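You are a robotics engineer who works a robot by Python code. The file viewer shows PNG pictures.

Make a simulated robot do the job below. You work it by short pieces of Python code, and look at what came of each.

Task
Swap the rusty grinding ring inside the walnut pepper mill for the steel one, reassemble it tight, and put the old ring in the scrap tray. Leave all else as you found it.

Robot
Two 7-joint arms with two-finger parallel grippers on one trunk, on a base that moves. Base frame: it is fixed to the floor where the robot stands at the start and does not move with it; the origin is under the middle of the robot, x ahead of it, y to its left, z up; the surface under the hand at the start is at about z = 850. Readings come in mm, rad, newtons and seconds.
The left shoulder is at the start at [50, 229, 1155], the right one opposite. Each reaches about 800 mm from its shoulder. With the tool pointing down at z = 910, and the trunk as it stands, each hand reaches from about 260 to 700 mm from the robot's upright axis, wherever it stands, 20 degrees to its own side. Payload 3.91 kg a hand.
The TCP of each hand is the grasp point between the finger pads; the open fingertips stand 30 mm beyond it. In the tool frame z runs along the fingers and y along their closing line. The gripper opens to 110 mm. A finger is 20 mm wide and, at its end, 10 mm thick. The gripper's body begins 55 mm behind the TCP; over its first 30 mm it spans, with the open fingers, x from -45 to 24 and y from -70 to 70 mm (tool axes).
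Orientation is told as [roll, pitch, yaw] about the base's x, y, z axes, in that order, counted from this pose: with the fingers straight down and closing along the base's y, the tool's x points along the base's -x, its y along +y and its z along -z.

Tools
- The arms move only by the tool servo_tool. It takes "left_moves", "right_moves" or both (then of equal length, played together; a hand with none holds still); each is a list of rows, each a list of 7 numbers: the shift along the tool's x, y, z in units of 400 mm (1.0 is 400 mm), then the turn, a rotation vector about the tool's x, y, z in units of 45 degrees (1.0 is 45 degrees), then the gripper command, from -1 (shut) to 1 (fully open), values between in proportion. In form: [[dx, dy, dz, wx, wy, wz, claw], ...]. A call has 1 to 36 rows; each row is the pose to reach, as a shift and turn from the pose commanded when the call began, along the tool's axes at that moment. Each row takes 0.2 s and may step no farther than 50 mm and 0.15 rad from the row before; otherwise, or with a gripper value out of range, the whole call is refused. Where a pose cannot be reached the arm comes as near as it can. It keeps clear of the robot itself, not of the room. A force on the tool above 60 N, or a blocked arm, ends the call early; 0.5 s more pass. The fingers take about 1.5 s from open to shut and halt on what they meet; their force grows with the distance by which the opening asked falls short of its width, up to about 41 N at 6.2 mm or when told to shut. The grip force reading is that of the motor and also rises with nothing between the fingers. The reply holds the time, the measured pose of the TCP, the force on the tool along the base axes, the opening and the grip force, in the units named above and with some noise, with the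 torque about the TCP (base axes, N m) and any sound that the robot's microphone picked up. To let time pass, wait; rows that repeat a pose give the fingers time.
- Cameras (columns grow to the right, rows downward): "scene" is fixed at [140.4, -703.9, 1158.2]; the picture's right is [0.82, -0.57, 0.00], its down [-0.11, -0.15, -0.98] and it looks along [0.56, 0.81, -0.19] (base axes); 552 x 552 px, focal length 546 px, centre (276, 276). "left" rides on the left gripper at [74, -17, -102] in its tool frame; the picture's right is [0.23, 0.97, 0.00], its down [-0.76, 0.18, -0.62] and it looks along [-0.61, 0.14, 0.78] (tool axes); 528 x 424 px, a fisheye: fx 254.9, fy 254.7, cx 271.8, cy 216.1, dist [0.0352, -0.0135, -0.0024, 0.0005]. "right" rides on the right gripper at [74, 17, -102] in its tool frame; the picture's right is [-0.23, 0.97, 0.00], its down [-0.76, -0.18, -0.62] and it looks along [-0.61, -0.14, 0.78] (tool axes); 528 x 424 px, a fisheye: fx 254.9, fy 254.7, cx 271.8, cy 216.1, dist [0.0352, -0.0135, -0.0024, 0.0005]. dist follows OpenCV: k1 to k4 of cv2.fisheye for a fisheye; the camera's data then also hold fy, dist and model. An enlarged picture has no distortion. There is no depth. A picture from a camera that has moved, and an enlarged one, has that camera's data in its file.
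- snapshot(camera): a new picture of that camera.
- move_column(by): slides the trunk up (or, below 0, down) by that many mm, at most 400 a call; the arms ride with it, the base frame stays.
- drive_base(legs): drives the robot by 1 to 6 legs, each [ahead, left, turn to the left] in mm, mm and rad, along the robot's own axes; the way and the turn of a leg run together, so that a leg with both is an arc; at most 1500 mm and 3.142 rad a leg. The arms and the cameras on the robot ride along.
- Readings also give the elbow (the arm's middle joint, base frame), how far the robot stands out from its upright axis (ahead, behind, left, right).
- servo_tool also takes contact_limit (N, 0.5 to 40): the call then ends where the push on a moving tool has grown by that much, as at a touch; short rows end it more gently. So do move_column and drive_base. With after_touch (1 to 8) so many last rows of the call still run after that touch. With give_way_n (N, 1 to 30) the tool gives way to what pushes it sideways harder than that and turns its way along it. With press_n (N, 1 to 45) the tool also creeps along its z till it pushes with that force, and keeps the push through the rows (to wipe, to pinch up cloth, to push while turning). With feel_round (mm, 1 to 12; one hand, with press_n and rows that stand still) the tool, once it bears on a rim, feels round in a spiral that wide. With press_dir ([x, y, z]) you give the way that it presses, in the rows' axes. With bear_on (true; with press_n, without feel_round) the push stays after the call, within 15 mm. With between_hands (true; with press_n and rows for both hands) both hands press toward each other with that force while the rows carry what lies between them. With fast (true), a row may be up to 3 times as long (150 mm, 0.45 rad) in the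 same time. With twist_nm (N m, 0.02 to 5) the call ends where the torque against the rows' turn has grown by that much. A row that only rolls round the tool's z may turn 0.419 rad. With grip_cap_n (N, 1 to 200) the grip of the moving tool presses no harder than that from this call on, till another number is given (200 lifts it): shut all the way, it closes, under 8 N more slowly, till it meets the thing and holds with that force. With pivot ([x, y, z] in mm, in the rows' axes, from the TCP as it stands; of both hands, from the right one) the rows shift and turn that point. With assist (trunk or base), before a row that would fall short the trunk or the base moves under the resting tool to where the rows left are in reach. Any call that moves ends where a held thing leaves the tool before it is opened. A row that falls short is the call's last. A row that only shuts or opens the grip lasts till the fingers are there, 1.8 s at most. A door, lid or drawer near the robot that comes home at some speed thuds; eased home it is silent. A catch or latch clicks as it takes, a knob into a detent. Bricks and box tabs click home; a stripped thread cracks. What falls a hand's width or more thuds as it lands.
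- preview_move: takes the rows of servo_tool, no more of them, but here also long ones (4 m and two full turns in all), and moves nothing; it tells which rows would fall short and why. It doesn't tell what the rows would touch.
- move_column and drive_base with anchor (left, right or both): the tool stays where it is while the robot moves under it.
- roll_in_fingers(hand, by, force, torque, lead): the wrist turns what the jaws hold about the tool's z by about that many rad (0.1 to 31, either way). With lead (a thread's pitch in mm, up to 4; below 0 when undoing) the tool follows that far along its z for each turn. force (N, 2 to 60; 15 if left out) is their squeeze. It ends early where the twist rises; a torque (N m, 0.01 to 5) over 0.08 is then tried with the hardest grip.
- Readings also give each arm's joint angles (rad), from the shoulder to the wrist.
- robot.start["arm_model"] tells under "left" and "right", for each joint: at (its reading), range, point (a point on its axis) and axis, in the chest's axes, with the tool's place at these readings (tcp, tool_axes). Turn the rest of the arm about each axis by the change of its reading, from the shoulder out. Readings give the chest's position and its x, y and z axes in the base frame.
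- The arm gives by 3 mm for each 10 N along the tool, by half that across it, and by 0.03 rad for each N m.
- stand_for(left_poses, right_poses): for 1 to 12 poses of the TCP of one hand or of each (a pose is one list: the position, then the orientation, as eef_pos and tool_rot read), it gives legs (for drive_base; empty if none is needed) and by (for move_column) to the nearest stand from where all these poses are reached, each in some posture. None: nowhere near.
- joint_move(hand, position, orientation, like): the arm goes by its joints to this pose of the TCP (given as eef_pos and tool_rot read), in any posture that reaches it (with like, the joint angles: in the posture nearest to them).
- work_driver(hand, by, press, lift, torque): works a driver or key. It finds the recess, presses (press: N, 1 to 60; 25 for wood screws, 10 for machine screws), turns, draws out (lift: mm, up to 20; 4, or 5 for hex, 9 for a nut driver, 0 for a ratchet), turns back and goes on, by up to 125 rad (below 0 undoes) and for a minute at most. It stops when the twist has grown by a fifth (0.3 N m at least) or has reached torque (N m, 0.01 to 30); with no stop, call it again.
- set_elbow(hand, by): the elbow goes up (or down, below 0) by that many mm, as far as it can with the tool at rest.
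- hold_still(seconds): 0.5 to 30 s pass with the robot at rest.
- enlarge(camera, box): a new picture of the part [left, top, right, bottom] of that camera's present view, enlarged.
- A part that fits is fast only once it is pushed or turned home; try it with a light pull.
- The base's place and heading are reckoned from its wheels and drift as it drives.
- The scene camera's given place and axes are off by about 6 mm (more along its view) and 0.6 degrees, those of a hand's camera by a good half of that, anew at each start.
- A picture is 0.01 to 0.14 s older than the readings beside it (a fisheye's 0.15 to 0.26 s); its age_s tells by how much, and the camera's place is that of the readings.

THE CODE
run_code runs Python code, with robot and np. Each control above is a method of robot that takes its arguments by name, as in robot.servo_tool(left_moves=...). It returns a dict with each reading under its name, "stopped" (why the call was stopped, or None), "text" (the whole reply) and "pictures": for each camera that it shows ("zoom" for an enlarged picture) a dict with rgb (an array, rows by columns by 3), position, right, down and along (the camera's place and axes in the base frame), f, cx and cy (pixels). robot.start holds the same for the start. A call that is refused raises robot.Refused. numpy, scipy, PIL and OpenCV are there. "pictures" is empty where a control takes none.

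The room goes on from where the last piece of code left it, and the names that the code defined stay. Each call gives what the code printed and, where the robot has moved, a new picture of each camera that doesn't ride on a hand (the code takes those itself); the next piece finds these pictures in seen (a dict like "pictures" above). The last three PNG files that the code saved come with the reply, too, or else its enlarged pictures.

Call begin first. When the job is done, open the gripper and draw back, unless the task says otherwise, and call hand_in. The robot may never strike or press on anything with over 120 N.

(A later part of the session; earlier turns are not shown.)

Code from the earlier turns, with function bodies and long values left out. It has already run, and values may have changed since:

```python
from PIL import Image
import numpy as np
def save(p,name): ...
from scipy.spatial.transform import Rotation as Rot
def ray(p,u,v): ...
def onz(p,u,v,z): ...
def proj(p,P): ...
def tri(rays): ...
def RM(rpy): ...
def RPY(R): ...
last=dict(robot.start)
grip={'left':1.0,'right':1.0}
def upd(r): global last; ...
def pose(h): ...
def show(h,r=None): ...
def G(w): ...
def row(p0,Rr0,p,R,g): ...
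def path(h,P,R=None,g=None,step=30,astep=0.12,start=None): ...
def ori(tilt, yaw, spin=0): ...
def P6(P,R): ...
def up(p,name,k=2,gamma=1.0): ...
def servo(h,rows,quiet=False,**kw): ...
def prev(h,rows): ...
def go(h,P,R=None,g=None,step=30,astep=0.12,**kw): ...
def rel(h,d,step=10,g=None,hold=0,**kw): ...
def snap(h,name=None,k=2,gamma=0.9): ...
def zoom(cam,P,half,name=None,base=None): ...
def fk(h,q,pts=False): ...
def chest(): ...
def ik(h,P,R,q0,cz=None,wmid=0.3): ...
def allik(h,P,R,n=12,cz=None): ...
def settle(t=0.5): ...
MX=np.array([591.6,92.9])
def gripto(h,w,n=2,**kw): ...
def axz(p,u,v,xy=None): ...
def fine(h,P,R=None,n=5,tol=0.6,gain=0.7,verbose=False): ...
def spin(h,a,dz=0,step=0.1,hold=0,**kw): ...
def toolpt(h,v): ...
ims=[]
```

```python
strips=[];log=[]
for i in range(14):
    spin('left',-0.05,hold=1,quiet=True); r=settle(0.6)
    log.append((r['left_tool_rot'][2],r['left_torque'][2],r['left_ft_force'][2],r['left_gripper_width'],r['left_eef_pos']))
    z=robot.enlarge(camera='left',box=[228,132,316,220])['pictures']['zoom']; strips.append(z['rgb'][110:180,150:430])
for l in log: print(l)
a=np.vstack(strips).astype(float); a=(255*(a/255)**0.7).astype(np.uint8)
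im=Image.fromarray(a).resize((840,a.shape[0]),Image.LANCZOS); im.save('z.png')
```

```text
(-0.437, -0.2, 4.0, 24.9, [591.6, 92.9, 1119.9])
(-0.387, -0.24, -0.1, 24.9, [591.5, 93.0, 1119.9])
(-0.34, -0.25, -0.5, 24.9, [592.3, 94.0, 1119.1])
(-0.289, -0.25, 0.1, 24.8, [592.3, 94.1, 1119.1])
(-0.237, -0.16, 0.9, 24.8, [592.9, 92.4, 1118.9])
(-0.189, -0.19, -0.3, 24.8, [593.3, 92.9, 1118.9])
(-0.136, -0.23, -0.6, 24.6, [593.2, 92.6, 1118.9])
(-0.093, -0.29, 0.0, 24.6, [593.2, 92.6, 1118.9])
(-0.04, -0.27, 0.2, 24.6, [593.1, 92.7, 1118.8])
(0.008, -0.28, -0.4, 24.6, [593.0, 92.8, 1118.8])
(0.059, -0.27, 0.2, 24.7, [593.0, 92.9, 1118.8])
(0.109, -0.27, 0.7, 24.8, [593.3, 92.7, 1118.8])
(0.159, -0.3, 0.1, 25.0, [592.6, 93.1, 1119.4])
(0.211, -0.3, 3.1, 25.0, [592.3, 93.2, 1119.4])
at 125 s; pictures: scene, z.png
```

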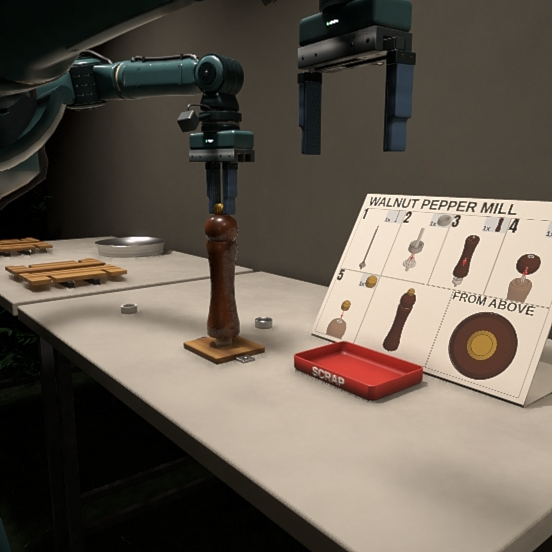

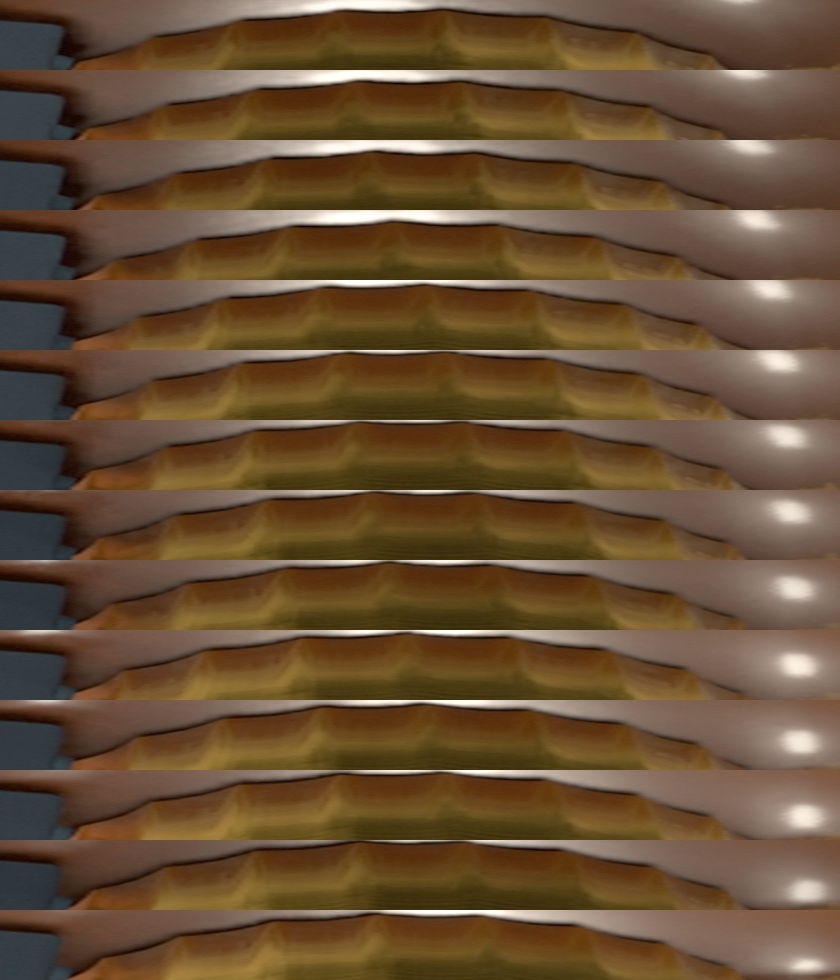

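```python
def kymo(a,n,dz=0,name='z.png'):
    strips=[];log=[]
    for i in range(n):
        spin('left',a,dz=dz,hold=1,quiet=True); r=settle(0.6)
        log.append((r['left_tool_rot'][2],r['left_torque'][2],r['left_ft_force'][2],r['left_gripper_width'],r['left_eef_pos']))
        z=robot.enlarge(camera='left',box=[228,132,316,220])['pictures']['zoom']; strips.append(z['rgb'][100:180,150:430])
    for l in log: print(l)
    a=np.vstack(strips).astype(float); a=(255*(a/255)**0.7).astype(np.uint8)
    Image.fromarray(a).resize((840,a.shape[0]),Image.LANCZOS).save(name)
kymo(0.05,14)
```

```text
(0.169, -0.14, 0.0, 25.0, [592.2, 93.2, 1119.4])
(0.123, -0.05, 3.0, 25.0, [592.2, 93.1, 1119.4])
(0.069, -0.04, -0.1, 25.0, [592.6, 91.9, 1118.5])
(0.019, 0.01, -1.1, 25.0, [592.6, 92.0, 1118.5])
(-0.027, 0.03, 0.1, 25.0, [592.6, 92.0, 1118.5])
(-0.073, 0.11, 1.2, 25.0, [592.5, 92.1, 1118.5])
(-0.121, 0.19, 2.4, 25.0, [592.5, 92.0, 1118.5])
(-0.174, 0.19, 0.2, 24.9, [592.5, 92.0, 1118.5])
(-0.223, 0.2, 0.1, 24.9, [592.4, 91.9, 1118.4])
(-0.272, 0.26, 0.6, 24.8, [592.5, 91.8, 1118.4])
(-0.316, 0.24, 0.2, 24.7, [592.1, 92.2, 1118.4])
(-0.369, 0.18, -0.7, 24.7, [592.2, 91.8, 1118.4])
(-0.416, 0.25, -0.4, 24.9, [592.2, 91.6, 1118.4])
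(-0.469, 0.25, -0.3, 24.8, [592.6, 92.0, 1118.4])
at 140 s; pictures: scene, z.png
```

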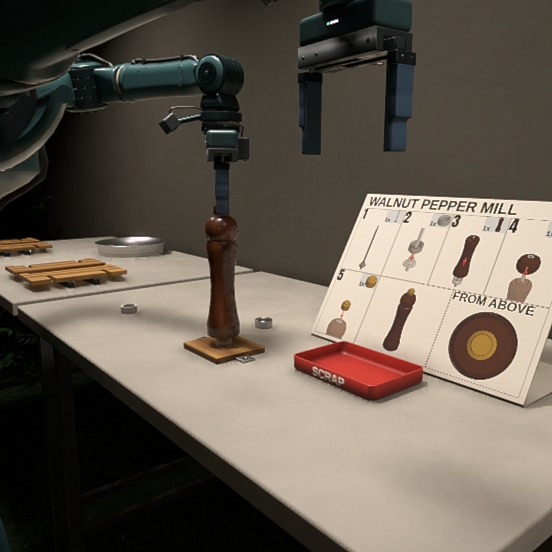

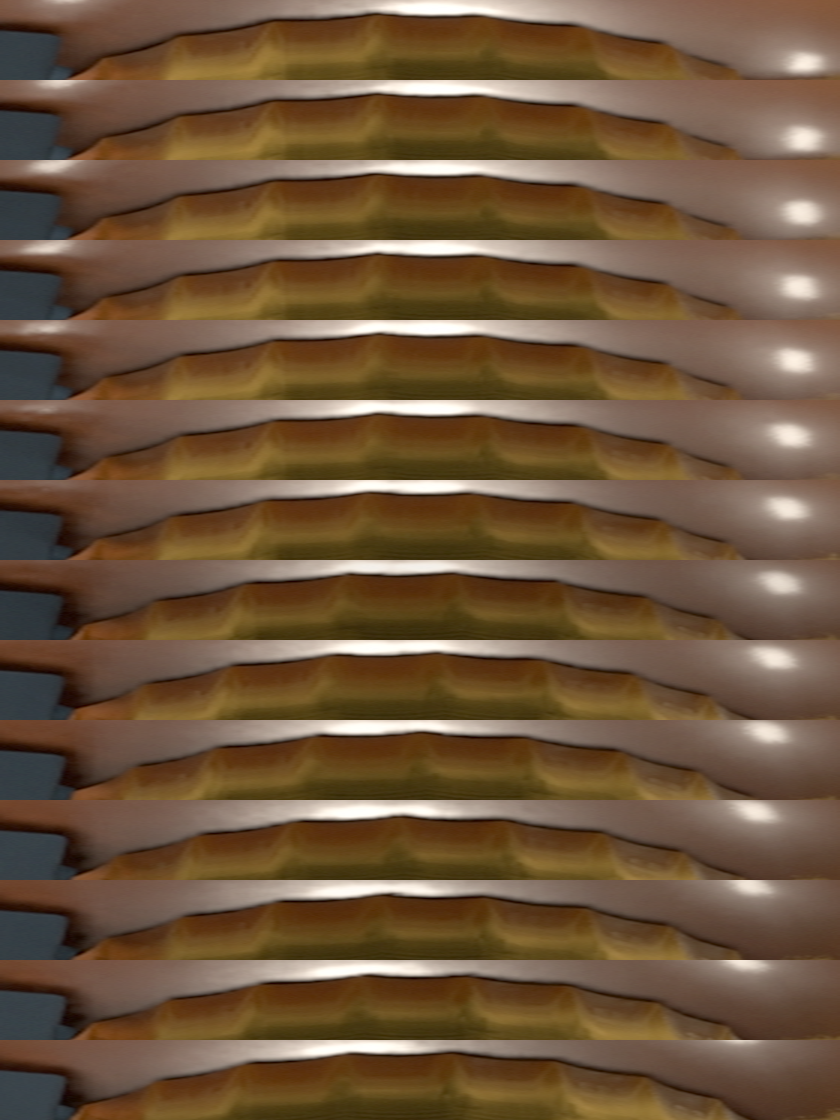

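```python
gripto('left',36)
fine('left',[*MX,1118.3],ori(0,-30),n=3)
r=upd(robot.roll_in_fingers(hand='left',by=-3.0,force=60,torque=1.0,lead=-1.0)); print(r['text'])
zoom('scene',[*MX,1105],46,'s2.png'); zoom('left',[*MX,1090],70,'z.png');
```

```text
left t 141.2 pos [592.3, 92.3, 1118.5] rot [-0.005, 0.001, -0.479] F [0.1, -0.3, 0.4] T [0.01, 0.01, -0.03] w 35.7 g 0.0 stop None
left t 144.8 pos [590.0, 92.0, 1117.6] rot [-0.005, 0.002, -0.517] F [-0.2, 0.3, -0.1] T [-0.01, 0.01, 0.03] w 35.7 g 0.1 stop None
time: 164.9
left_eef_pos: [591.7, 93.8, 1119.1]
left_tool_rot: [-0.001, 0.0, 0.359]
left_ft_force: [-1.0, -1.3, 0.1]
left_mean force: [0.0, 0.05, 0.05]
left_torque: [0.0, 0.01, 0.02]
left_gripper_width: 38.6
left_grasp_force: 0.1
left_joint angles: [1.726, 0.508, -1.571, 1.684, 1.716, -1.628, 1.538]
left_elbow: [457.6, 363.4, 1287.6]
right_eef_pos: [518.0, -297.0, 1207.1]
right_tool_rot: [0.002, -0.001, 0.002]
right_ft_force: [0.1, 0.0, 0.1]
right_mean force: [-0.07, 0.06, 0.16]
right_torque: [0.03, 0.0, 0.01]
right_gripper_width: 110.0
right_grasp_force: 0.0
right_joint angles: [1.894, 1.138, -1.445, 1.951, -1.278, 1.902, -2.269]
right_elbow: [324.1, -497.2, 1294.2]
trunk travel left (down, up): [-465.0, 38.0]
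robot x, y, heading: [131.3, 1.0, 0.003]
stands out: [507.0, 295.0, 420.0, 567.0]
chest position: [131.5, -0.0, 1244.7]
chest axes: [[1.0, 0.0024, 0.0], [-0.0024, 1.0, 0.0], [0.0, 0.0, 1.0]]
fingers rolled: -3.002
strokes: 3
at 165 s; pictures: scene, s2.png, z.png
```

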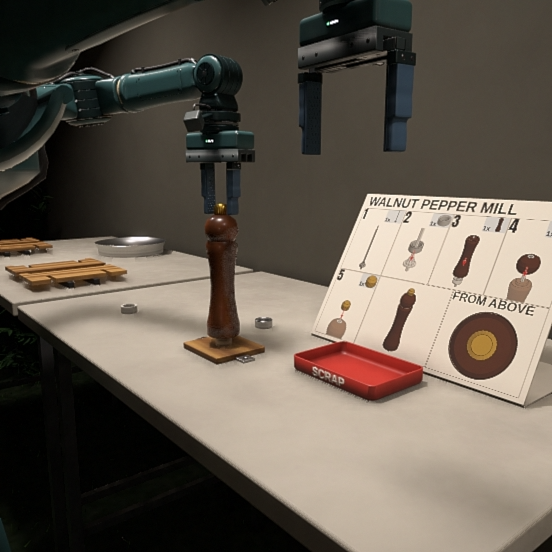

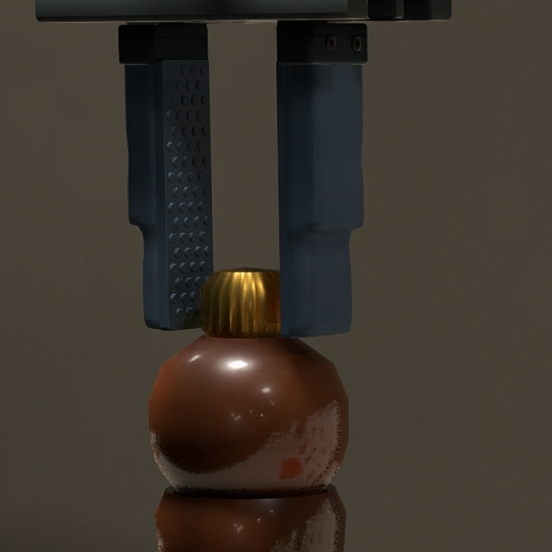

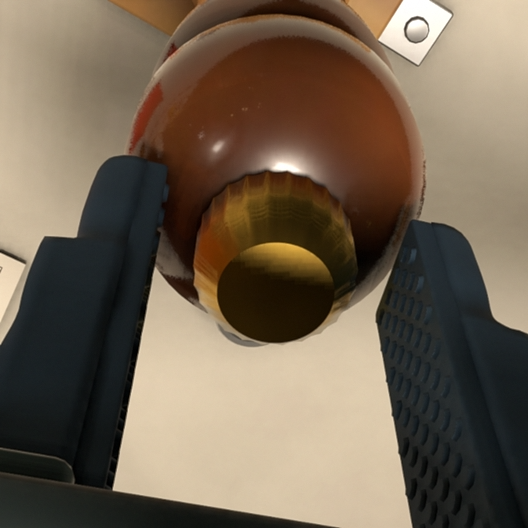

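```python
grip['left']=G(38.6)
gripto('left',0,grip_cap_n=200); settle(0.5); show('left')
kymo(-0.06,12)
```

```text
left t 165.9 pos [591.7, 93.7, 1119.2] rot [-0.001, 0.0, 0.359] F [-0.2, 0.6, 0.7] T [0.03, 0.01, 0.02] w 24.4 g 40.9 stop None
left t 166.4 pos [591.7, 93.7, 1119.2] rot [0.0, -0.002, 0.357] F [0.6, -0.8, 0.6] T [0.0, 0.0, -0.03] w 24.4 g 41.2 stop None
(0.41, -0.16, 0.1, 24.4, [591.8, 93.5, 1119.1])
(0.471, -0.2, 0.0, 24.7, [590.5, 94.3, 1117.6])
(0.532, -0.21, 0.4, 24.6, [590.5, 94.3, 1117.6])
(0.592, -0.23, 0.0, 24.7, [590.5, 94.3, 1117.6])
(0.646, -0.27, -0.3, 25.0, [590.4, 94.2, 1117.6])
(0.707, -0.31, -0.4, 25.0, [590.4, 94.2, 1117.6])
(0.769, -0.27, -0.2, 25.0, [590.3, 94.2, 1117.6])
(0.831, -0.29, -0.4, 25.1, [590.3, 94.2, 1117.5])
(0.892, -0.28, -1.0, 25.1, [590.2, 94.1, 1117.5])
(0.952, -0.26, 0.9, 25.1, [590.2, 94.1, 1117.5])
(1.01, -0.29, 0.5, 24.8, [590.2, 94.1, 1117.5])
(1.07, -0.24, 0.2, 24.8, [590.3, 94.1, 1117.5])
at 180 s; pictures: scene, z.png
```

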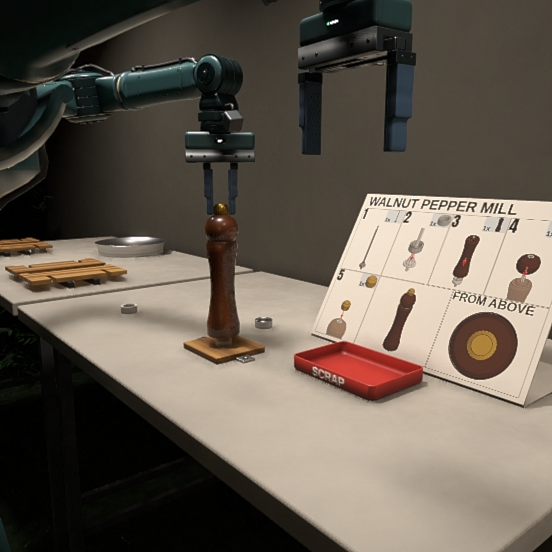

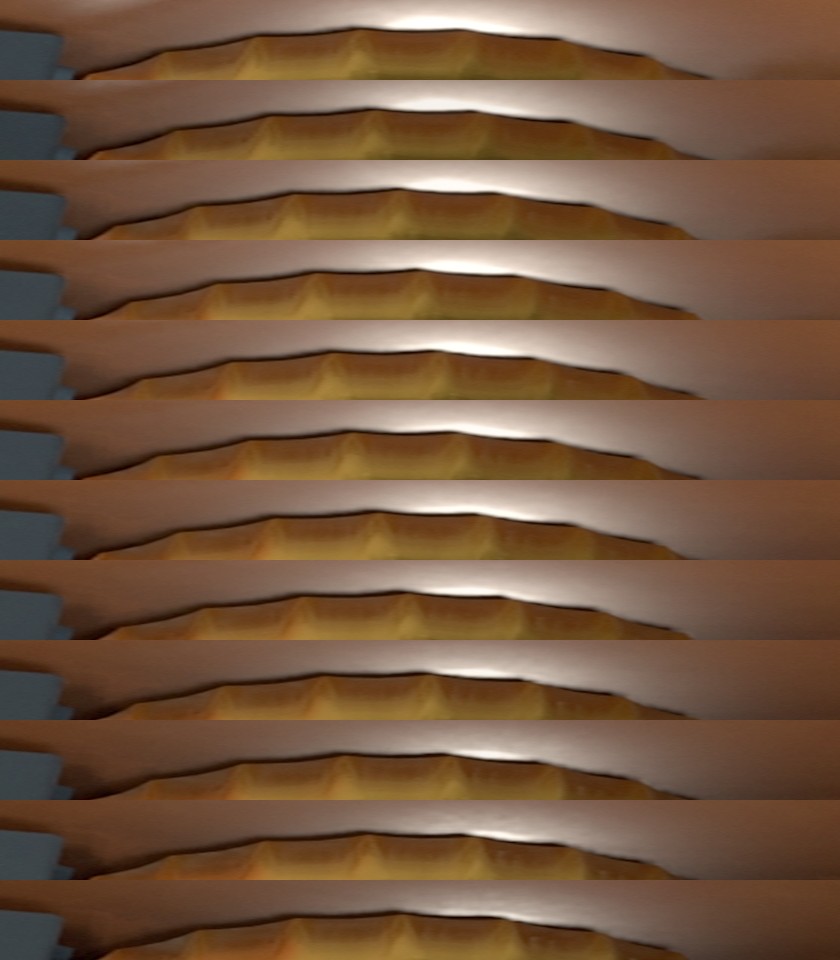

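```python
gripto('left',38)
spin('left',1.07,step=0.3)
fine('left',[*MX,1124],ori(0,0),n=3)
gripto('left',0,grip_cap_n=200); settle(0.5); show('left')
for i in range(11):
    rel('left',[0,0,-1],hold=1,quiet=True); r=settle(0.5)
    print(r['left_eef_pos'],r['left_mean force'],r['left_gripper_width'],r['left_grasp_force'])
    if r['left_eef_pos'][2]<1119.5 or r['left_mean force'][2]>35: break
zoom('scene',[*MX,1105],46,'s2.png')
gripto('left',38)
```

```text
left t 181.6 pos [590.4, 94.0, 1118.0] rot [0.0, 0.001, 1.079] F [-0.3, -0.2, 0.0] T [0.06, 0.0, 0.02] w 37.8 g 0.1 stop None
left t 182.8 pos [590.4, 93.4, 1119.9] rot [-0.008, -0.004, 0.01] F [0.6, 0.1, 0.1] T [-0.02, -0.01, -0.01] w 37.8 g 0.0 stop None
left t 186.1 pos [590.7, 93.1, 1123.4] rot [-0.007, -0.003, -0.003] F [0.1, 0.5, 0.2] T [-0.01, -0.03, 0.0] w 37.8 g 0.1 stop None
left t 187.1 pos [590.7, 93.1, 1123.4] rot [-0.007, -0.003, -0.005] F [1.7, 1.4, 0.4] T [0.0, 0.01, -0.02] w 24.7 g 41.1 stop None
left t 187.6 pos [590.7, 93.2, 1123.4] rot [-0.007, -0.003, -0.005] F [-0.1, 0.1, -0.5] T [-0.02, 0.01, 0.0] w 24.7 g 41.4 stop None
[590.3, 92.8, 1123.5] [0.46, 0.36, 2.57] 24.7 40.3
[590.3, 92.1, 1122.7] [0.6, 1.27, 4.49] 24.7 40.9
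[590.4, 92.2, 1122.7] [0.29, 1.13, 6.25] 24.7 41.0
[590.0, 91.8, 1122.7] [0.32, 1.23, 8.48] 24.7 40.9
[590.1, 92.0, 1122.7] [0.69, 1.63, 10.47] 24.7 41.1
[590.2, 92.1, 1122.7] [0.77, 1.03, 12.3] 24.7 40.9
[590.2, 92.2, 1122.6] [0.32, 1.59, 13.58] 24.7 40.6
[590.3, 92.1, 1122.6] [0.57, 1.49, 15.42] 24.7 40.8
[590.5, 92.1, 1122.6] [0.4, 1.31, 17.78] 24.8 40.8
[590.3, 92.2, 1122.5] [0.63, 1.22, 19.27] 24.8 40.7
[590.6, 92.0, 1122.4] [0.11, 1.31, 20.58] 24.8 40.9
left t 200.5 pos [592.9, 92.7, 1124.2] rot [-0.009, -0.012, -0.006] F [-0.9, 0.5, 0.6] T [0.03, 0.02, 0.02] w 38.0 g 0.1 stop None
at 201 s; pictures: scene, s2.png
```

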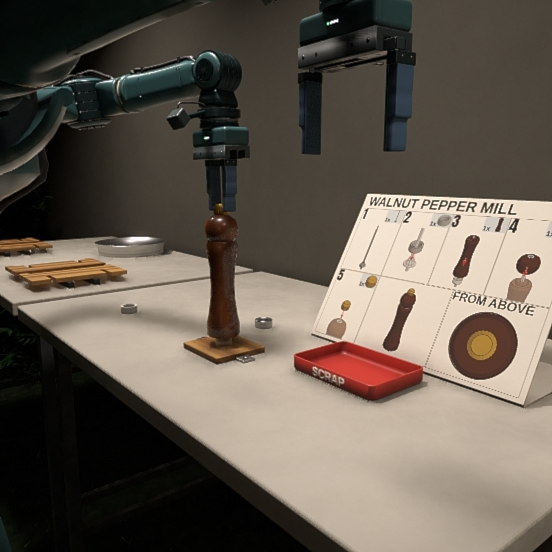

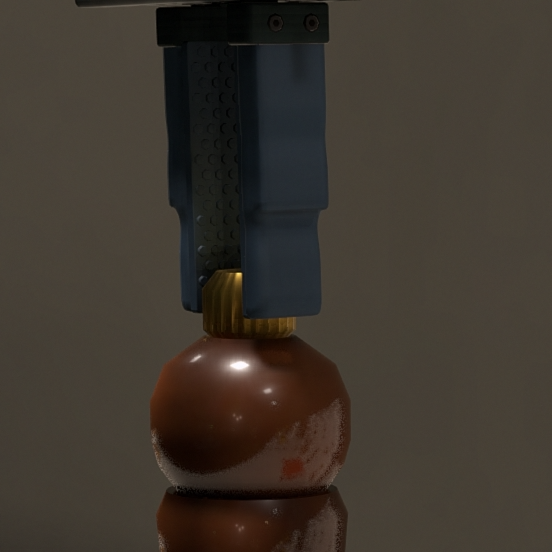

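```python
fine('left',[*MX,1124],ori(0,0),n=3)
gripto('left',0,grip_cap_n=200); settle(0.5); show('left')
rel('left',[0,0,-9],step=2,hold=1)
for i in range(12):
    rel('left',[0,0,-1.2],hold=1,quiet=True); r=settle(0.5)
    print(r['left_eef_pos'],r['left_mean force'],r['left_gripper_width'],r['left_grasp_force'])
    if r['left_eef_pos'][2]<1119.5 or r['left_mean force'][2]>38: break
zoom('scene',[*MX,1105],46,'s2.png')
gripto('left',38)
```

```text
left t 204.2 pos [591.5, 92.4, 1123.4] rot [-0.001, -0.002, 0.004] F [0.2, -0.4, 0.6] T [0.0, 0.01, -0.02] w 38.0 g 0.1 stop None
left t 205.2 pos [591.5, 92.5, 1123.4] rot [-0.001, -0.002, 0.004] F [0.5, 0.9, 0.2] T [0.0, 0.01, -0.04] w 24.9 g 41.0 stop None
left t 205.7 pos [591.5, 92.5, 1123.4] rot [-0.001, -0.002, 0.004] F [-1.0, -0.4, 0.3] T [0.01, 0.03, -0.01] w 24.9 g 40.6 stop None
left t 207.0 pos [592.6, 90.7, 1123.5] rot [0.001, -0.005, 0.003] F [-0.3, 2.2, 15.6] T [0.17, 0.09, -0.04] w 24.9 g 40.8 stop None
[592.9, 90.8, 1123.4] [-0.81, 1.37, 18.64] 24.9 41.3
[592.8, 90.4, 1123.3] [-0.49, 1.53, 20.26] 24.9 41.1
[592.2, 90.0, 1122.9] [-0.11, 2.02, 20.89] 25.1 40.1
[593.8, 91.3, 1121.6] [-1.11, 1.48, 20.75] 25.1 40.8
[592.8, 90.7, 1119.6] [-0.37, 1.7, 21.18] 24.8 41.8
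[592.3, 90.8, 1118.5] [0.02, 2.29, 20.96] 24.8 41.0
left t 214.8 pos [593.0, 91.4, 1117.6] rot [-0.003, -0.004, 0.0] F [-0.6, -0.5, 0.7] T [0.02, -0.02, 0.0] w 38.0 g 0.0 stop None
at 215 s; pictures: scene, s2.png
```

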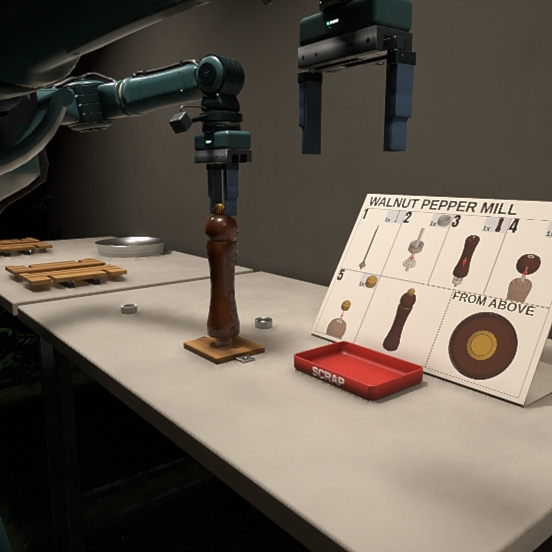

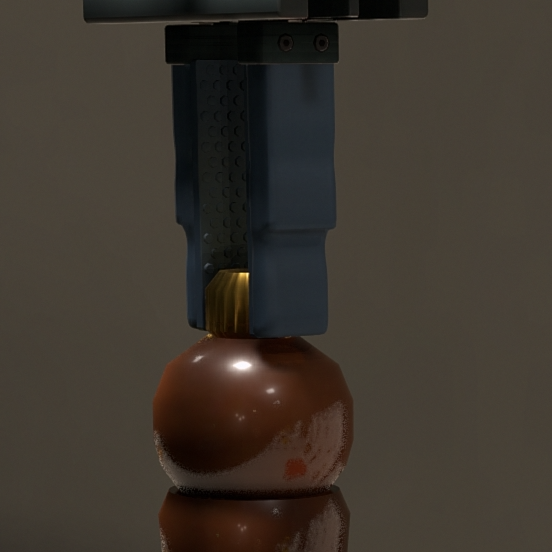

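```python
rel('left',[0,0,50],step=15)
go('left',[540,260,1200],ori(0,0))
qr=np.array(last['right_joint angles'])
for yaw in (0,20,40,60,80,100):
    print(yaw)
    for s in allik('right',[*MX,1098.5],ori(90,yaw),n=8): print('   ',s)
rows=path('right',[*(MX-120*np.array([np.cos(.8),np.sin(.8)])),1110],ori(90,46)); print(len(rows),prev('right',rows))
```

```text
left t 216.0 pos [592.8, 92.4, 1158.3] rot [-0.003, -0.004, 0.0] F [0.3, 0.3, 0.5] T [0.01, 0.03, 0.01] w 38.0 g 0.1 stop None
left t 217.9 pos [541.3, 259.6, 1199.2] rot [-0.008, 0.005, -0.003] F [1.1, -0.3, 0.5] T [-0.04, 0.01, -0.02] w 38.0 g 0.0 stop None
0
    (array([ 0.53, -0.1 , -1.19,  1.78, -0.98, -1.41,  1.11]), np.float64(0.0), np.float64(0.3), array([ 343.82, -178.06,  982.04]))
    (array([ 0.48, -0.12, -1.16,  1.78,  2.12,  1.37, -2.06]), np.float64(0.0), np.float64(0.28), array([ 331.22, -172.4 ,  975.78]))
20
    (array([ 0.59,  0.12, -1.2 ,  1.96,  2.44,  1.13, -2.04]), np.float64(0.0), np.float64(0.42), array([ 361.44, -247.45,  989.38]))
    (array([ 0.6 ,  0.12, -1.2 ,  1.96, -0.7 , -1.13,  1.1 ]), np.float64(0.0), np.float64(0.52), array([ 362.41, -247.79,  990.09]))
40
    (array([-0.01, -0.34, -0.49,  2.01, -2.86,  0.67,  2.61]), np.float64(0.0), np.float64(0.01), array([ 198.33, -117.73,  952.9 ]))
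    (array([ 0.65,  0.31, -1.15,  2.01, -0.38, -0.73,  1.03]), np.float64(0.0), np.float64(0.5), array([ 371.67, -306.27, 1008.72]))
    (array([ 1.06,  0.4 , -1.56,  2.01,  2.66,  0.91, -1.61]), np.float64(0.0), np.float64(0.2), array([ 438.88, -329.81, 1099.29]))
60
    (array([ 0.7 ,  0.42, -1.07,  1.93,  0.33, -0.32,  0.49]), np.float64(0.0), np.float64(0.58), array([ 377.9 , -338.55, 1027.53]))
    (array([ 0.68,  0.41, -1.05,  1.93, -2.76,  0.33, -2.73]), np.float64(0.0), np.float64(0.11), array([ 373.75, -335.21, 1022.19]))
80
    (array([ 1.1 ,  0.52, -1.44,  1.74, -0.2 ,  0.2 ,  1.35]), np.float64(0.0), np.float64(0.78), array([ 432.39, -366.28, 1119.61]))
    (array([ 1.31,  0.52, -1.7 ,  1.74, -2.41, -0.26, -2.59]), np.float64(0.0), np.float64(0.41), array([ 451.04, -366.09, 1168.4 ]))
100
    (array([ 0.7 ,  0.17, -0.67,  1.44,  1.95, -1.1 , -1.2 ]), np.float64(0.0), np.float64(0.57), array([ 392.57, -267.05, 1017.01]))
    (array([ 1.08,  0.41, -1.32,  1.45, -0.43,  0.76,  1.56]), np.float64(0.0), np.float64(0.81), array([ 443.22, -333.76, 1110.39]))
15 right hand would fall short: row 8, 9, 10, 11, 12, 13, 14, 15 (row 8: joint 4 at its end (1 is at the shoulder); short by 18.0 mm and 0.087 rad; another posture of the arm reaches the last pose; with assist the robot looks for a place from which the rows are in reach)
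at 218 s; pictures: scene
```

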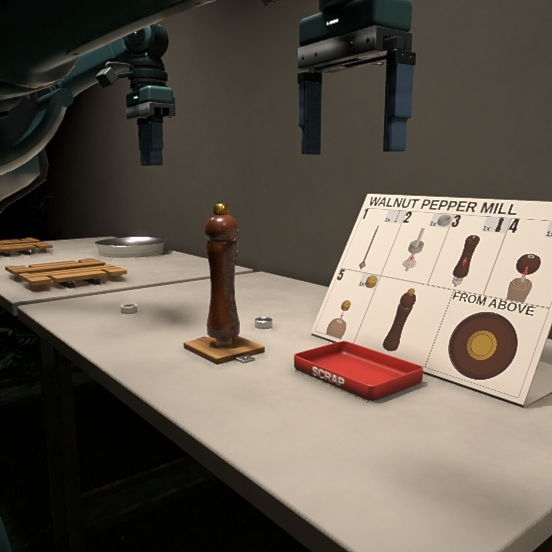

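```python
def mpath(h,wps,g=None,step=30,astep=0.12):
    p0,Rr0=pose(h); g=grip[h] if g is None else g
    rows=[];pa,Ra=p0,Rr0
    for P,R in wps:
        P=np.array(P,float); R=Ra if R is None else R
        rv=Rot.from_matrix(Ra.T@R).as_rotvec()
        n=int(max(1,np.ceil(np.linalg.norm(P-pa)/step),np.ceil(np.linalg.norm(rv)/astep)))
        rows+=[row(p0,Rr0,pa+(P-pa)*i/n,Ra@Rot.from_rotvec(rv*i/n).as_matrix(),g) for i in range(1,n+1)]
        pa,Ra=P,R
    return rows
def back(P,R,d): return np.array(P,float)-R[:,2]*d
Rs=ori(80,30)
for wps in ([([640,-220,1180],ori(45,10)),([600,-80,1140],ori(80,30)),(back([*MX,1104],Rs,70),Rs),([*MX,1099],Rs)],
            [([640,-220,1180],ori(45,10)),([600,-80,1140],ori(80,50)),(back([*MX,1104],ori(80,50),70),ori(80,50)),([*MX,1099],ori(80,50))],
            [([640,-220,1180],ori(45,10)),([600,-80,1140],ori(70,70)),(back([*MX,1104],ori(70,70),70),ori(70,70)),([*MX,1099],ori(70,70)),([*MX,1099],ori(70,110))]):
    rows=mpath('right',wps,step=40,astep=0.14); print(len(rows),prev('right',rows))
```

```text
18 right hand would fall short: row 13, 14, 15, 16, 17, 18 (row 13: joint 5, 7 at its end (1 is at the shoulder); short by 30.0 mm and 0.0 rad; another posture of the arm reaches the last pose; with assist the robot looks for a place from which the rows are in reach)
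19 every row is in reach
25 every row is in reach
at 218 s; pictures: scene
```

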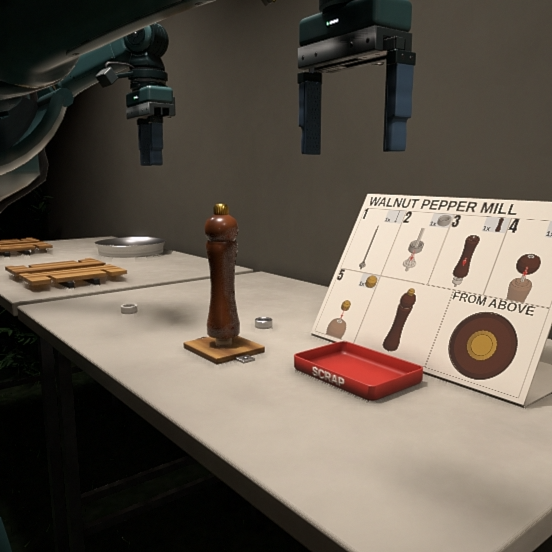

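```python
Rs=ori(75,70)
rows=mpath('right',[([640,-220,1180],ori(45,10)),([600,-80,1150],Rs),(back([*MX,1100],Rs,70),Rs)],g=G(60),step=25,astep=0.1); print(len(rows),prev('right',rows))
servo('right',rows,contact_limit=10)
fine('right',back([*MX,1100],Rs,70),Rs,n=3)
print(last['right_joint angles'],last['right_elbow'],last['chest position'])
p=snap('right','r.png'); zoom('scene',[*MX,1105],80,'s2.png');
```

```text
26 every row is in reach
right t 234.9 pos [568.1, 29.1, 1116.8] rot [0.011, -1.31, 1.216] F [0.4, 0.5, -0.7] T [-0.02, 0.01, 0.0] w 59.6 g 0.0 stop None
right t 238.4 pos [569.4, 28.6, 1119.0] rot [0.007, -1.311, 1.216] F [-0.9, -0.2, -0.1] T [-0.01, 0.01, 0.0] w 59.6 g 0.1 stop None
[1.367, 0.766, -1.599, 2.08, -2.274, 0.211, -2.63] [416.2, -430.1, 1190.2] [133.2, -0.9, 1243.0]
at 238 s; pictures: scene, r.png, s2.png
```

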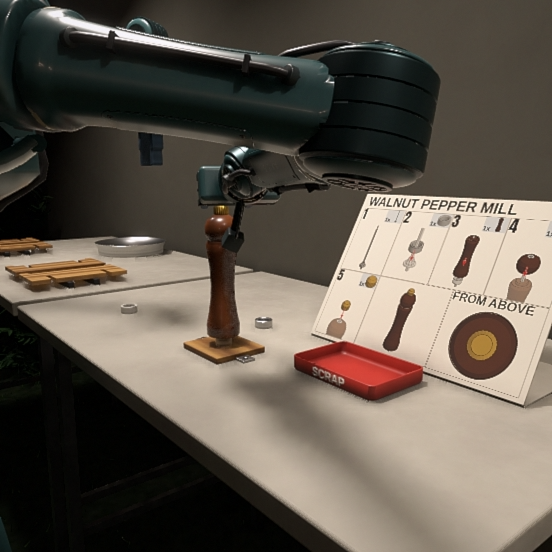

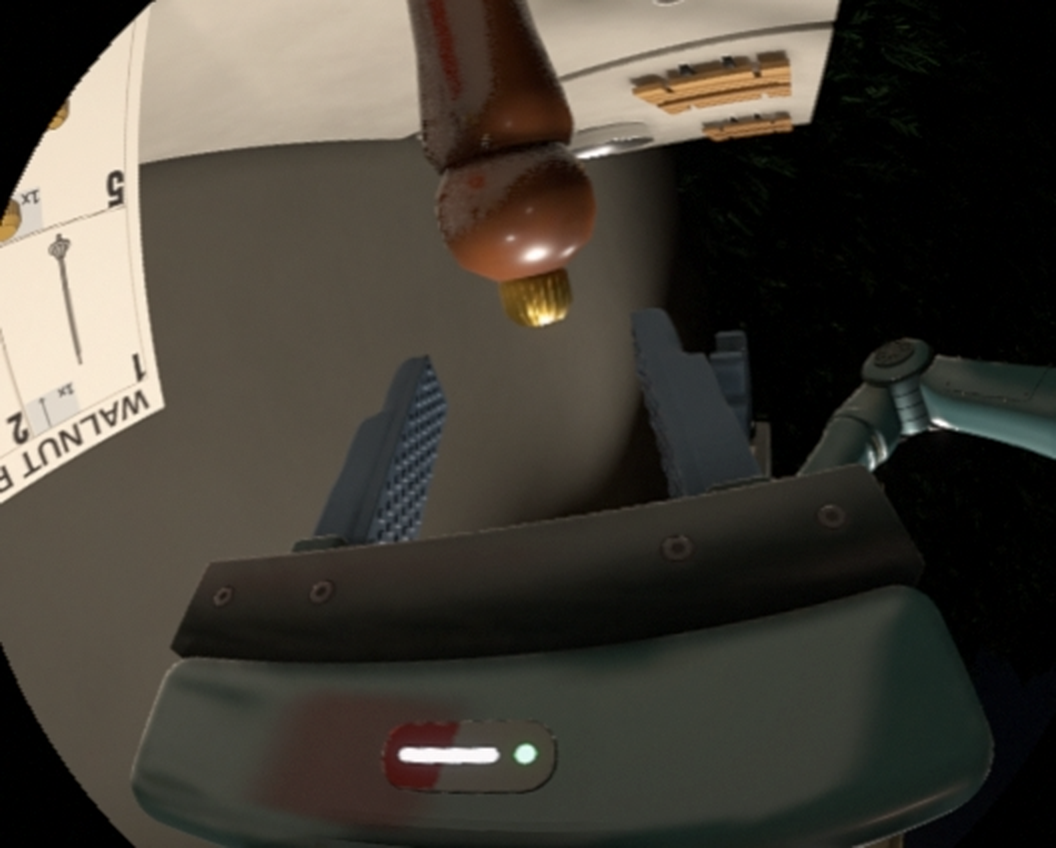

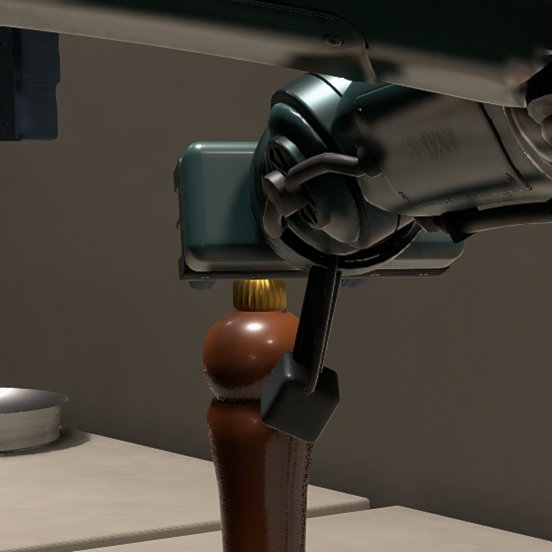

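```python
go('right',[*MX,1100.5],Rs,step=5,contact_limit=4)
fine('right',[*MX,1100],Rs,n=3)
zoom('right',[*MX,1097],70,'r.png'); p=snap('left','l.png'); print(proj(p,[*MX,1097]))
```

```text
right t 241.9 pos [591.6, 93.6, 1100.0] rot [0.007, -1.311, 1.216] F [0.4, -0.4, 0.1] T [-0.03, 0.01, 0.0] w 59.6 g 0.0 stop None
right t 245.3 pos [589.8, 92.5, 1099.8] rot [0.007, -1.311, 1.216] F [0.3, 0.7, -0.7] T [-0.04, -0.05, -0.01] w 59.6 g 0.0 stop None
[ 98.54 158.16]
at 245 s; pictures: scene, r.png, l.png
```

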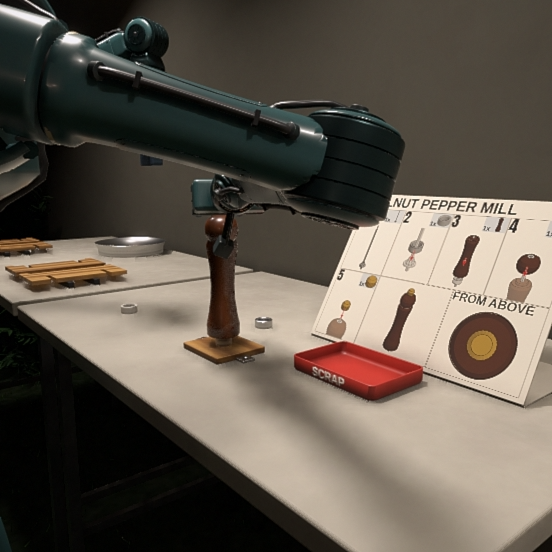

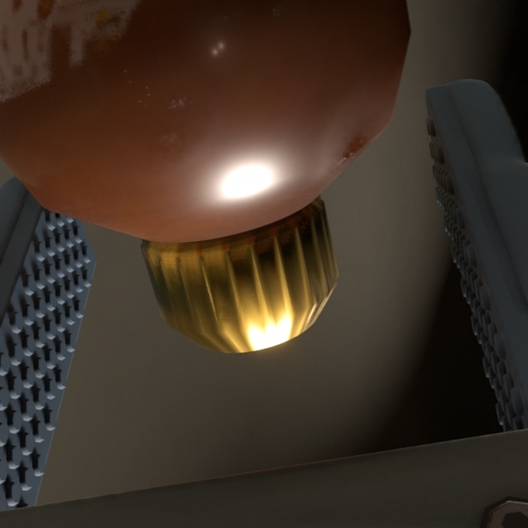

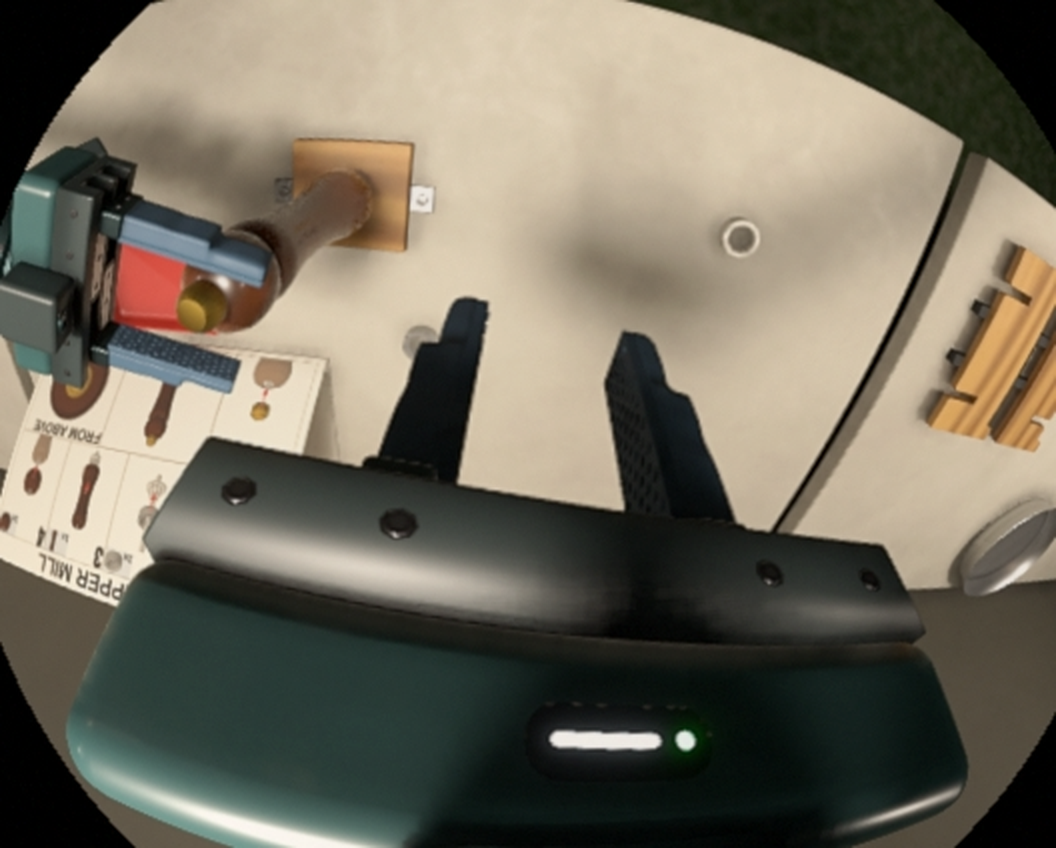

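```python
gripto('right',34); 
rel('right',[1.0,0,0]); settle(); show('right')
gripto('right',0,grip_cap_n=8); settle(); show('right')
gripto('right',0,grip_cap_n=200); settle(); show('right')
zoom('right',[*MX,1097],70,'r.png'); zoom('left',[*MX,1097],60,'l.png');
```

```text
right t 246.3 pos [589.9, 92.4, 1099.9] rot [0.007, -1.311, 1.216] F [-0.2, 0.3, -0.6] T [0.02, -0.02, -0.03] w 34.5 g 0.1 stop None
right t 246.8 pos [591.5, 92.8, 1100.3] rot [0.006, -1.308, 1.217] F [-0.9, 0.1, -0.3] T [-0.02, 0.03, 0.0] w 34.5 g 0.0 stop None
right t 247.3 pos [591.6, 92.8, 1100.3] rot [0.006, -1.31, 1.217] F [-0.5, 0.2, 0.2] T [0.05, 0.0, 0.01] w 34.5 g 0.0 stop None
right t 248.7 pos [591.5, 92.8, 1100.4] rot [0.005, -1.31, 1.218] F [0.2, 0.0, 0.3] T [0.0, -0.03, 0.02] w 25.4 g 10.3 stop None
right t 249.2 pos [591.5, 92.8, 1100.4] rot [0.005, -1.31, 1.218] F [0.0, -0.2, -0.7] T [-0.01, 0.0, -0.01] w 25.4 g 10.3 stop None
right t 249.7 pos [591.4, 92.8, 1100.4] rot [0.003, -1.31, 1.218] F [0.2, 0.3, 0.0] T [0.01, 0.02, -0.04] w 24.9 g 39.7 stop None
right t 250.2 pos [591.4, 92.8, 1100.4] rot [0.003, -1.31, 1.218] F [-0.6, 0.3, 0.4] T [-0.02, -0.01, 0.01] w 24.9 g 39.9 stop None
at 250 s; pictures: scene, r.png, l.png
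```

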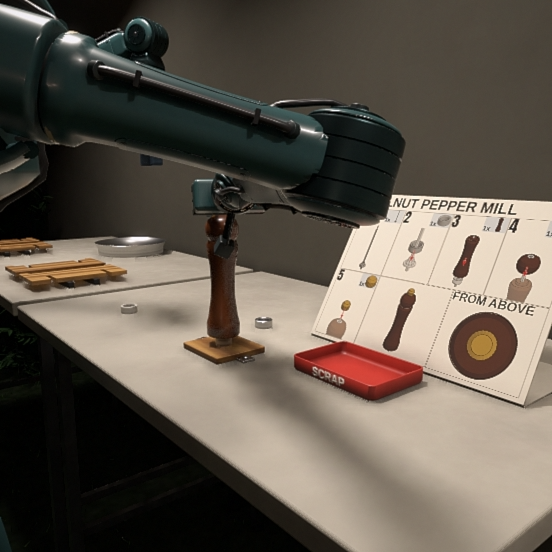

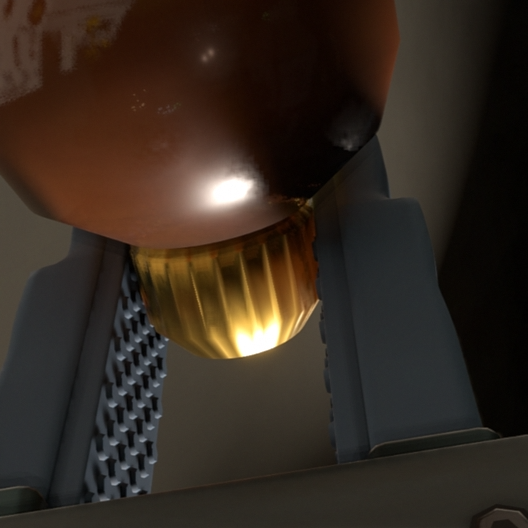

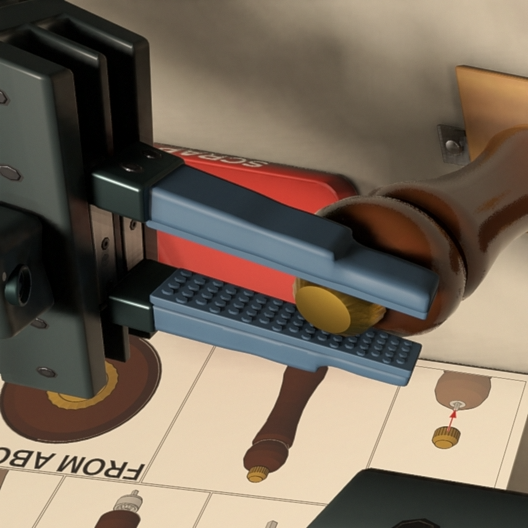

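```python
def swing_rows(h,a,n=1,dz=0):
    p,R=pose(h); w=R.T@np.array([0,0,a]); d=R.T@np.array([0,0,dz])
    return [[*map(float,d*i/n/400),*map(float,w*i/n/(np.pi/4)),grip[h]] for i in range(1,n+1)]
def heading(h):
    p,R=pose(h); y=R[:,1]; return np.degrees(np.arctan2(-y[0],y[1]))
for i in range(11):
    servo('right',swing_rows('right',0.045,2),quiet=True); r=settle(0.6)
    print(round(heading('right'),1),r['right_torque'],r['right_mean force'],r['right_gripper_width'],r['right_eef_pos'])
    if np.linalg.norm(r['right_mean force'])>8 or abs(r['right_torque'][2])>0.9: break
zoom('right',[*MX,1097],70,'r.png'); zoom('left',[*MX,1097],60,'l.png');
```

```text
72.5 [-0.02, 0.03, -0.06] [-0.95, 0.15, -0.17] 24.9 [591.7, 93.0, 1100.4]
74.9 [-0.02, -0.03, -0.19] [-0.83, -0.25, 0.29] 24.9 [591.8, 93.3, 1100.4]
77.5 [0.09, 0.03, -0.14] [-1.51, 0.72, 1.76] 25.0 [591.6, 93.7, 1099.9]
80.3 [0.02, 0.05, -0.19] [-1.13, 1.16, 3.4] 24.9 [591.4, 93.5, 1099.8]
82.6 [0.04, 0.21, -0.21] [-1.73, 1.06, -0.21] 24.9 [591.6, 93.5, 1099.8]
85.0 [-0.01, 0.16, -0.26] [-1.98, 1.66, 0.2] 24.6 [590.3, 93.2, 1100.5]
87.7 [0.06, 0.01, -0.3] [-1.47, 1.8, 0.02] 24.6 [590.3, 93.1, 1100.5]
90.1 [-0.02, 0.03, -0.31] [-1.58, 2.14, 0.09] 24.6 [591.8, 92.6, 1100.3]
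92.9 [-0.02, -0.02, -0.31] [-1.3, 1.64, 2.4] 24.8 [590.8, 92.9, 1100.2]
95.3 [-0.02, 0.06, -0.32] [-1.81, 1.72, 2.72] 24.8 [591.0, 93.3, 1100.1]
98.0 [0.03, 0.04, -0.28] [-1.68, 1.51, 0.15] 25.0 [590.9, 93.0, 1100.1]
at 265 s; pictures: scene, r.png, l.png
```

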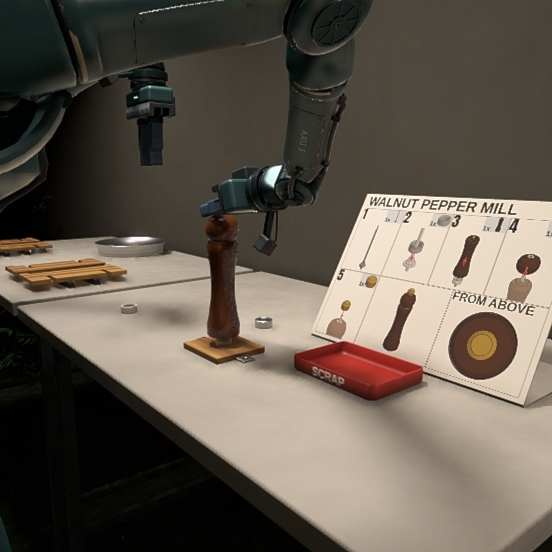

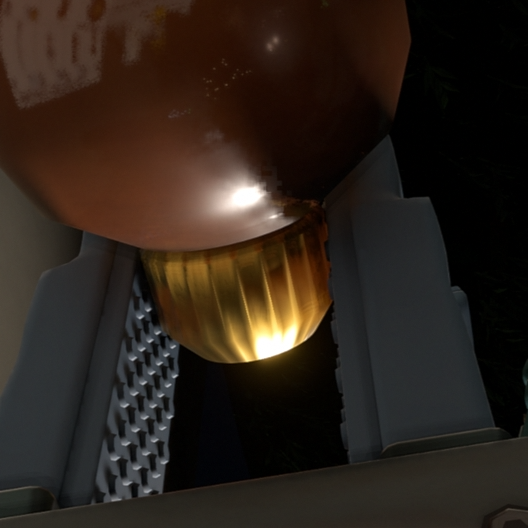

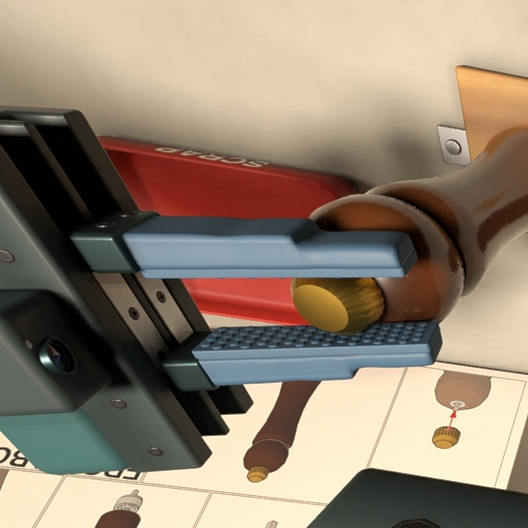

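```python
gripto('right',40)
print(last['right_joint angles'],last['right_elbow'],last['chest position'])
Rs=ori(88,88); Pn=back([*MX,1099],Rs,10)
rows=mpath('right',[(Pn+[0,0,2],Rs)],astep=0.05); print(prev('right',rows))
rows2=mpath('right',[(Pn+[0,0,2],Rs),(back([*MX,1099],ori(88,120),10),ori(88,120))],astep=0.1); print(prev('right',rows2))
servo('right',rows,contact_limit=5)
fine('right',Pn,Rs,n=4)
print(last['right_joint angles'],last['right_elbow'],last['chest position'])
rows=mpath('left',[([*MX,1200],ori(0,-2)),([*MX,1119],ori(0,-2))],step=15); print(len(rows),prev('left',rows))
zoom('scene',[*MX,1105],60,'s2.png');
```

```text
right t 265.5 pos [592.6, 92.6, 1099.7] rot [-0.006, -1.304, 1.722] F [-0.6, -0.6, 0.7] T [0.03, -0.02, -0.01] w 40.1 g 0.0 stop None
[1.878, 0.251, -2.334, 1.532, -2.381, -0.71, -2.244] [476.5, -291.3, 1318.7] [133.2, -0.8, 1243.0]
every row is in reach
every row is in reach
right t 267.2 pos [590.9, 82.4, 1099.9] rot [0.154, -1.541, 1.388] F [0.2, 0.2, 0.3] T [-0.01, -0.01, 0.0] w 40.1 g 0.1 stop None
right t 272.0 pos [592.0, 83.3, 1101.1] rot [-0.032, -1.535, 1.575] F [-0.2, 0.0, 0.0] T [-0.01, 0.03, 0.0] w 40.1 g 0.1 stop None
[1.635, 0.436, -2.1, 1.653, -2.218, -0.572, -2.569] [472.1, -345.6, 1249.7] [133.2, -0.8, 1243.0]
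18 every row is in reach
at 272 s; pictures: scene, s2.png
```

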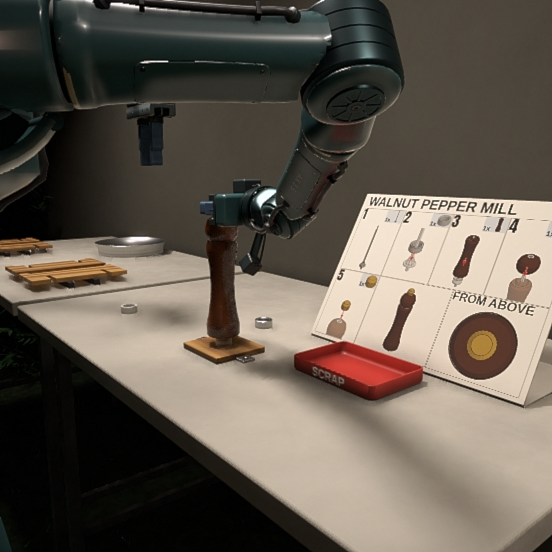

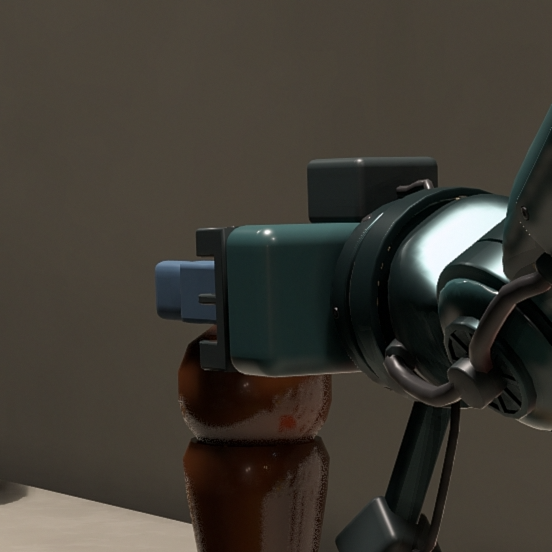

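```python
rel('right',[0,0,-1.2]); settle(); show('right'); print(heading('right'))
Rl=ori(0,heading('right')-90)
go('left',[*MX,1200],Rl,step=20)
fine('left',[*MX,1160],Rl,n=3)
zoom('left',[*MX,1097],70,'l0.png')
rel('left',[0,0,-40],step=3,contact_limit=3)
settle(); show('left'); show('right')
zoom('scene',[*MX,1135],60,'s2.png'); zoom('left',[*MX,1097],70,'l.png');
```

```text
right t 272.5 pos [592.1, 83.1, 1098.3] rot [-0.035, -1.536, 1.574] F [0.3, 0.7, 0.1] T [0.01, -0.01, -0.01] w 40.1 g 0.1 stop None
right t 273.0 pos [592.0, 83.2, 1098.2] rot [-0.032, -1.536, 1.571] F [-0.1, -0.1, 0.0] T [0.03, -0.01, -0.02] w 40.1 g 0.0 stop None
88.17931376716474
left t 275.3 pos [591.6, 93.8, 1199.7] rot [0.008, -0.001, -0.026] F [0.1, -0.4, -0.7] T [0.02, 0.01, 0.01] w 38.0 g 0.0 stop None
left t 278.4 pos [591.4, 92.8, 1160.0] rot [-0.001, 0.003, -0.035] F [-0.2, -0.1, -1.5] T [-0.01, 0.01, 0.04] w 38.0 g 0.1 stop None
left t 281.6 pos [592.4, 94.5, 1119.0] rot [-0.001, 0.004, -0.035] F [0.1, -0.6, 0.6] T [-0.03, 0.04, -0.01] w 38.0 g 0.0 stop None
left t 282.1 pos [592.4, 94.5, 1119.3] rot [-0.001, 0.003, -0.035] F [0.1, -0.5, -0.6] T [0.02, 0.02, -0.02] w 38.0 g 0.0 stop None
right t 282.1 pos [592.0, 83.2, 1098.3] rot [-0.035, -1.538, 1.574] F [0.1, 0.3, -0.6] T [-0.01, -0.04, -0.02] w 40.1 g 0.1 stop None
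at 282 s; pictures: scene, l0.png, s2.png, l.png
```

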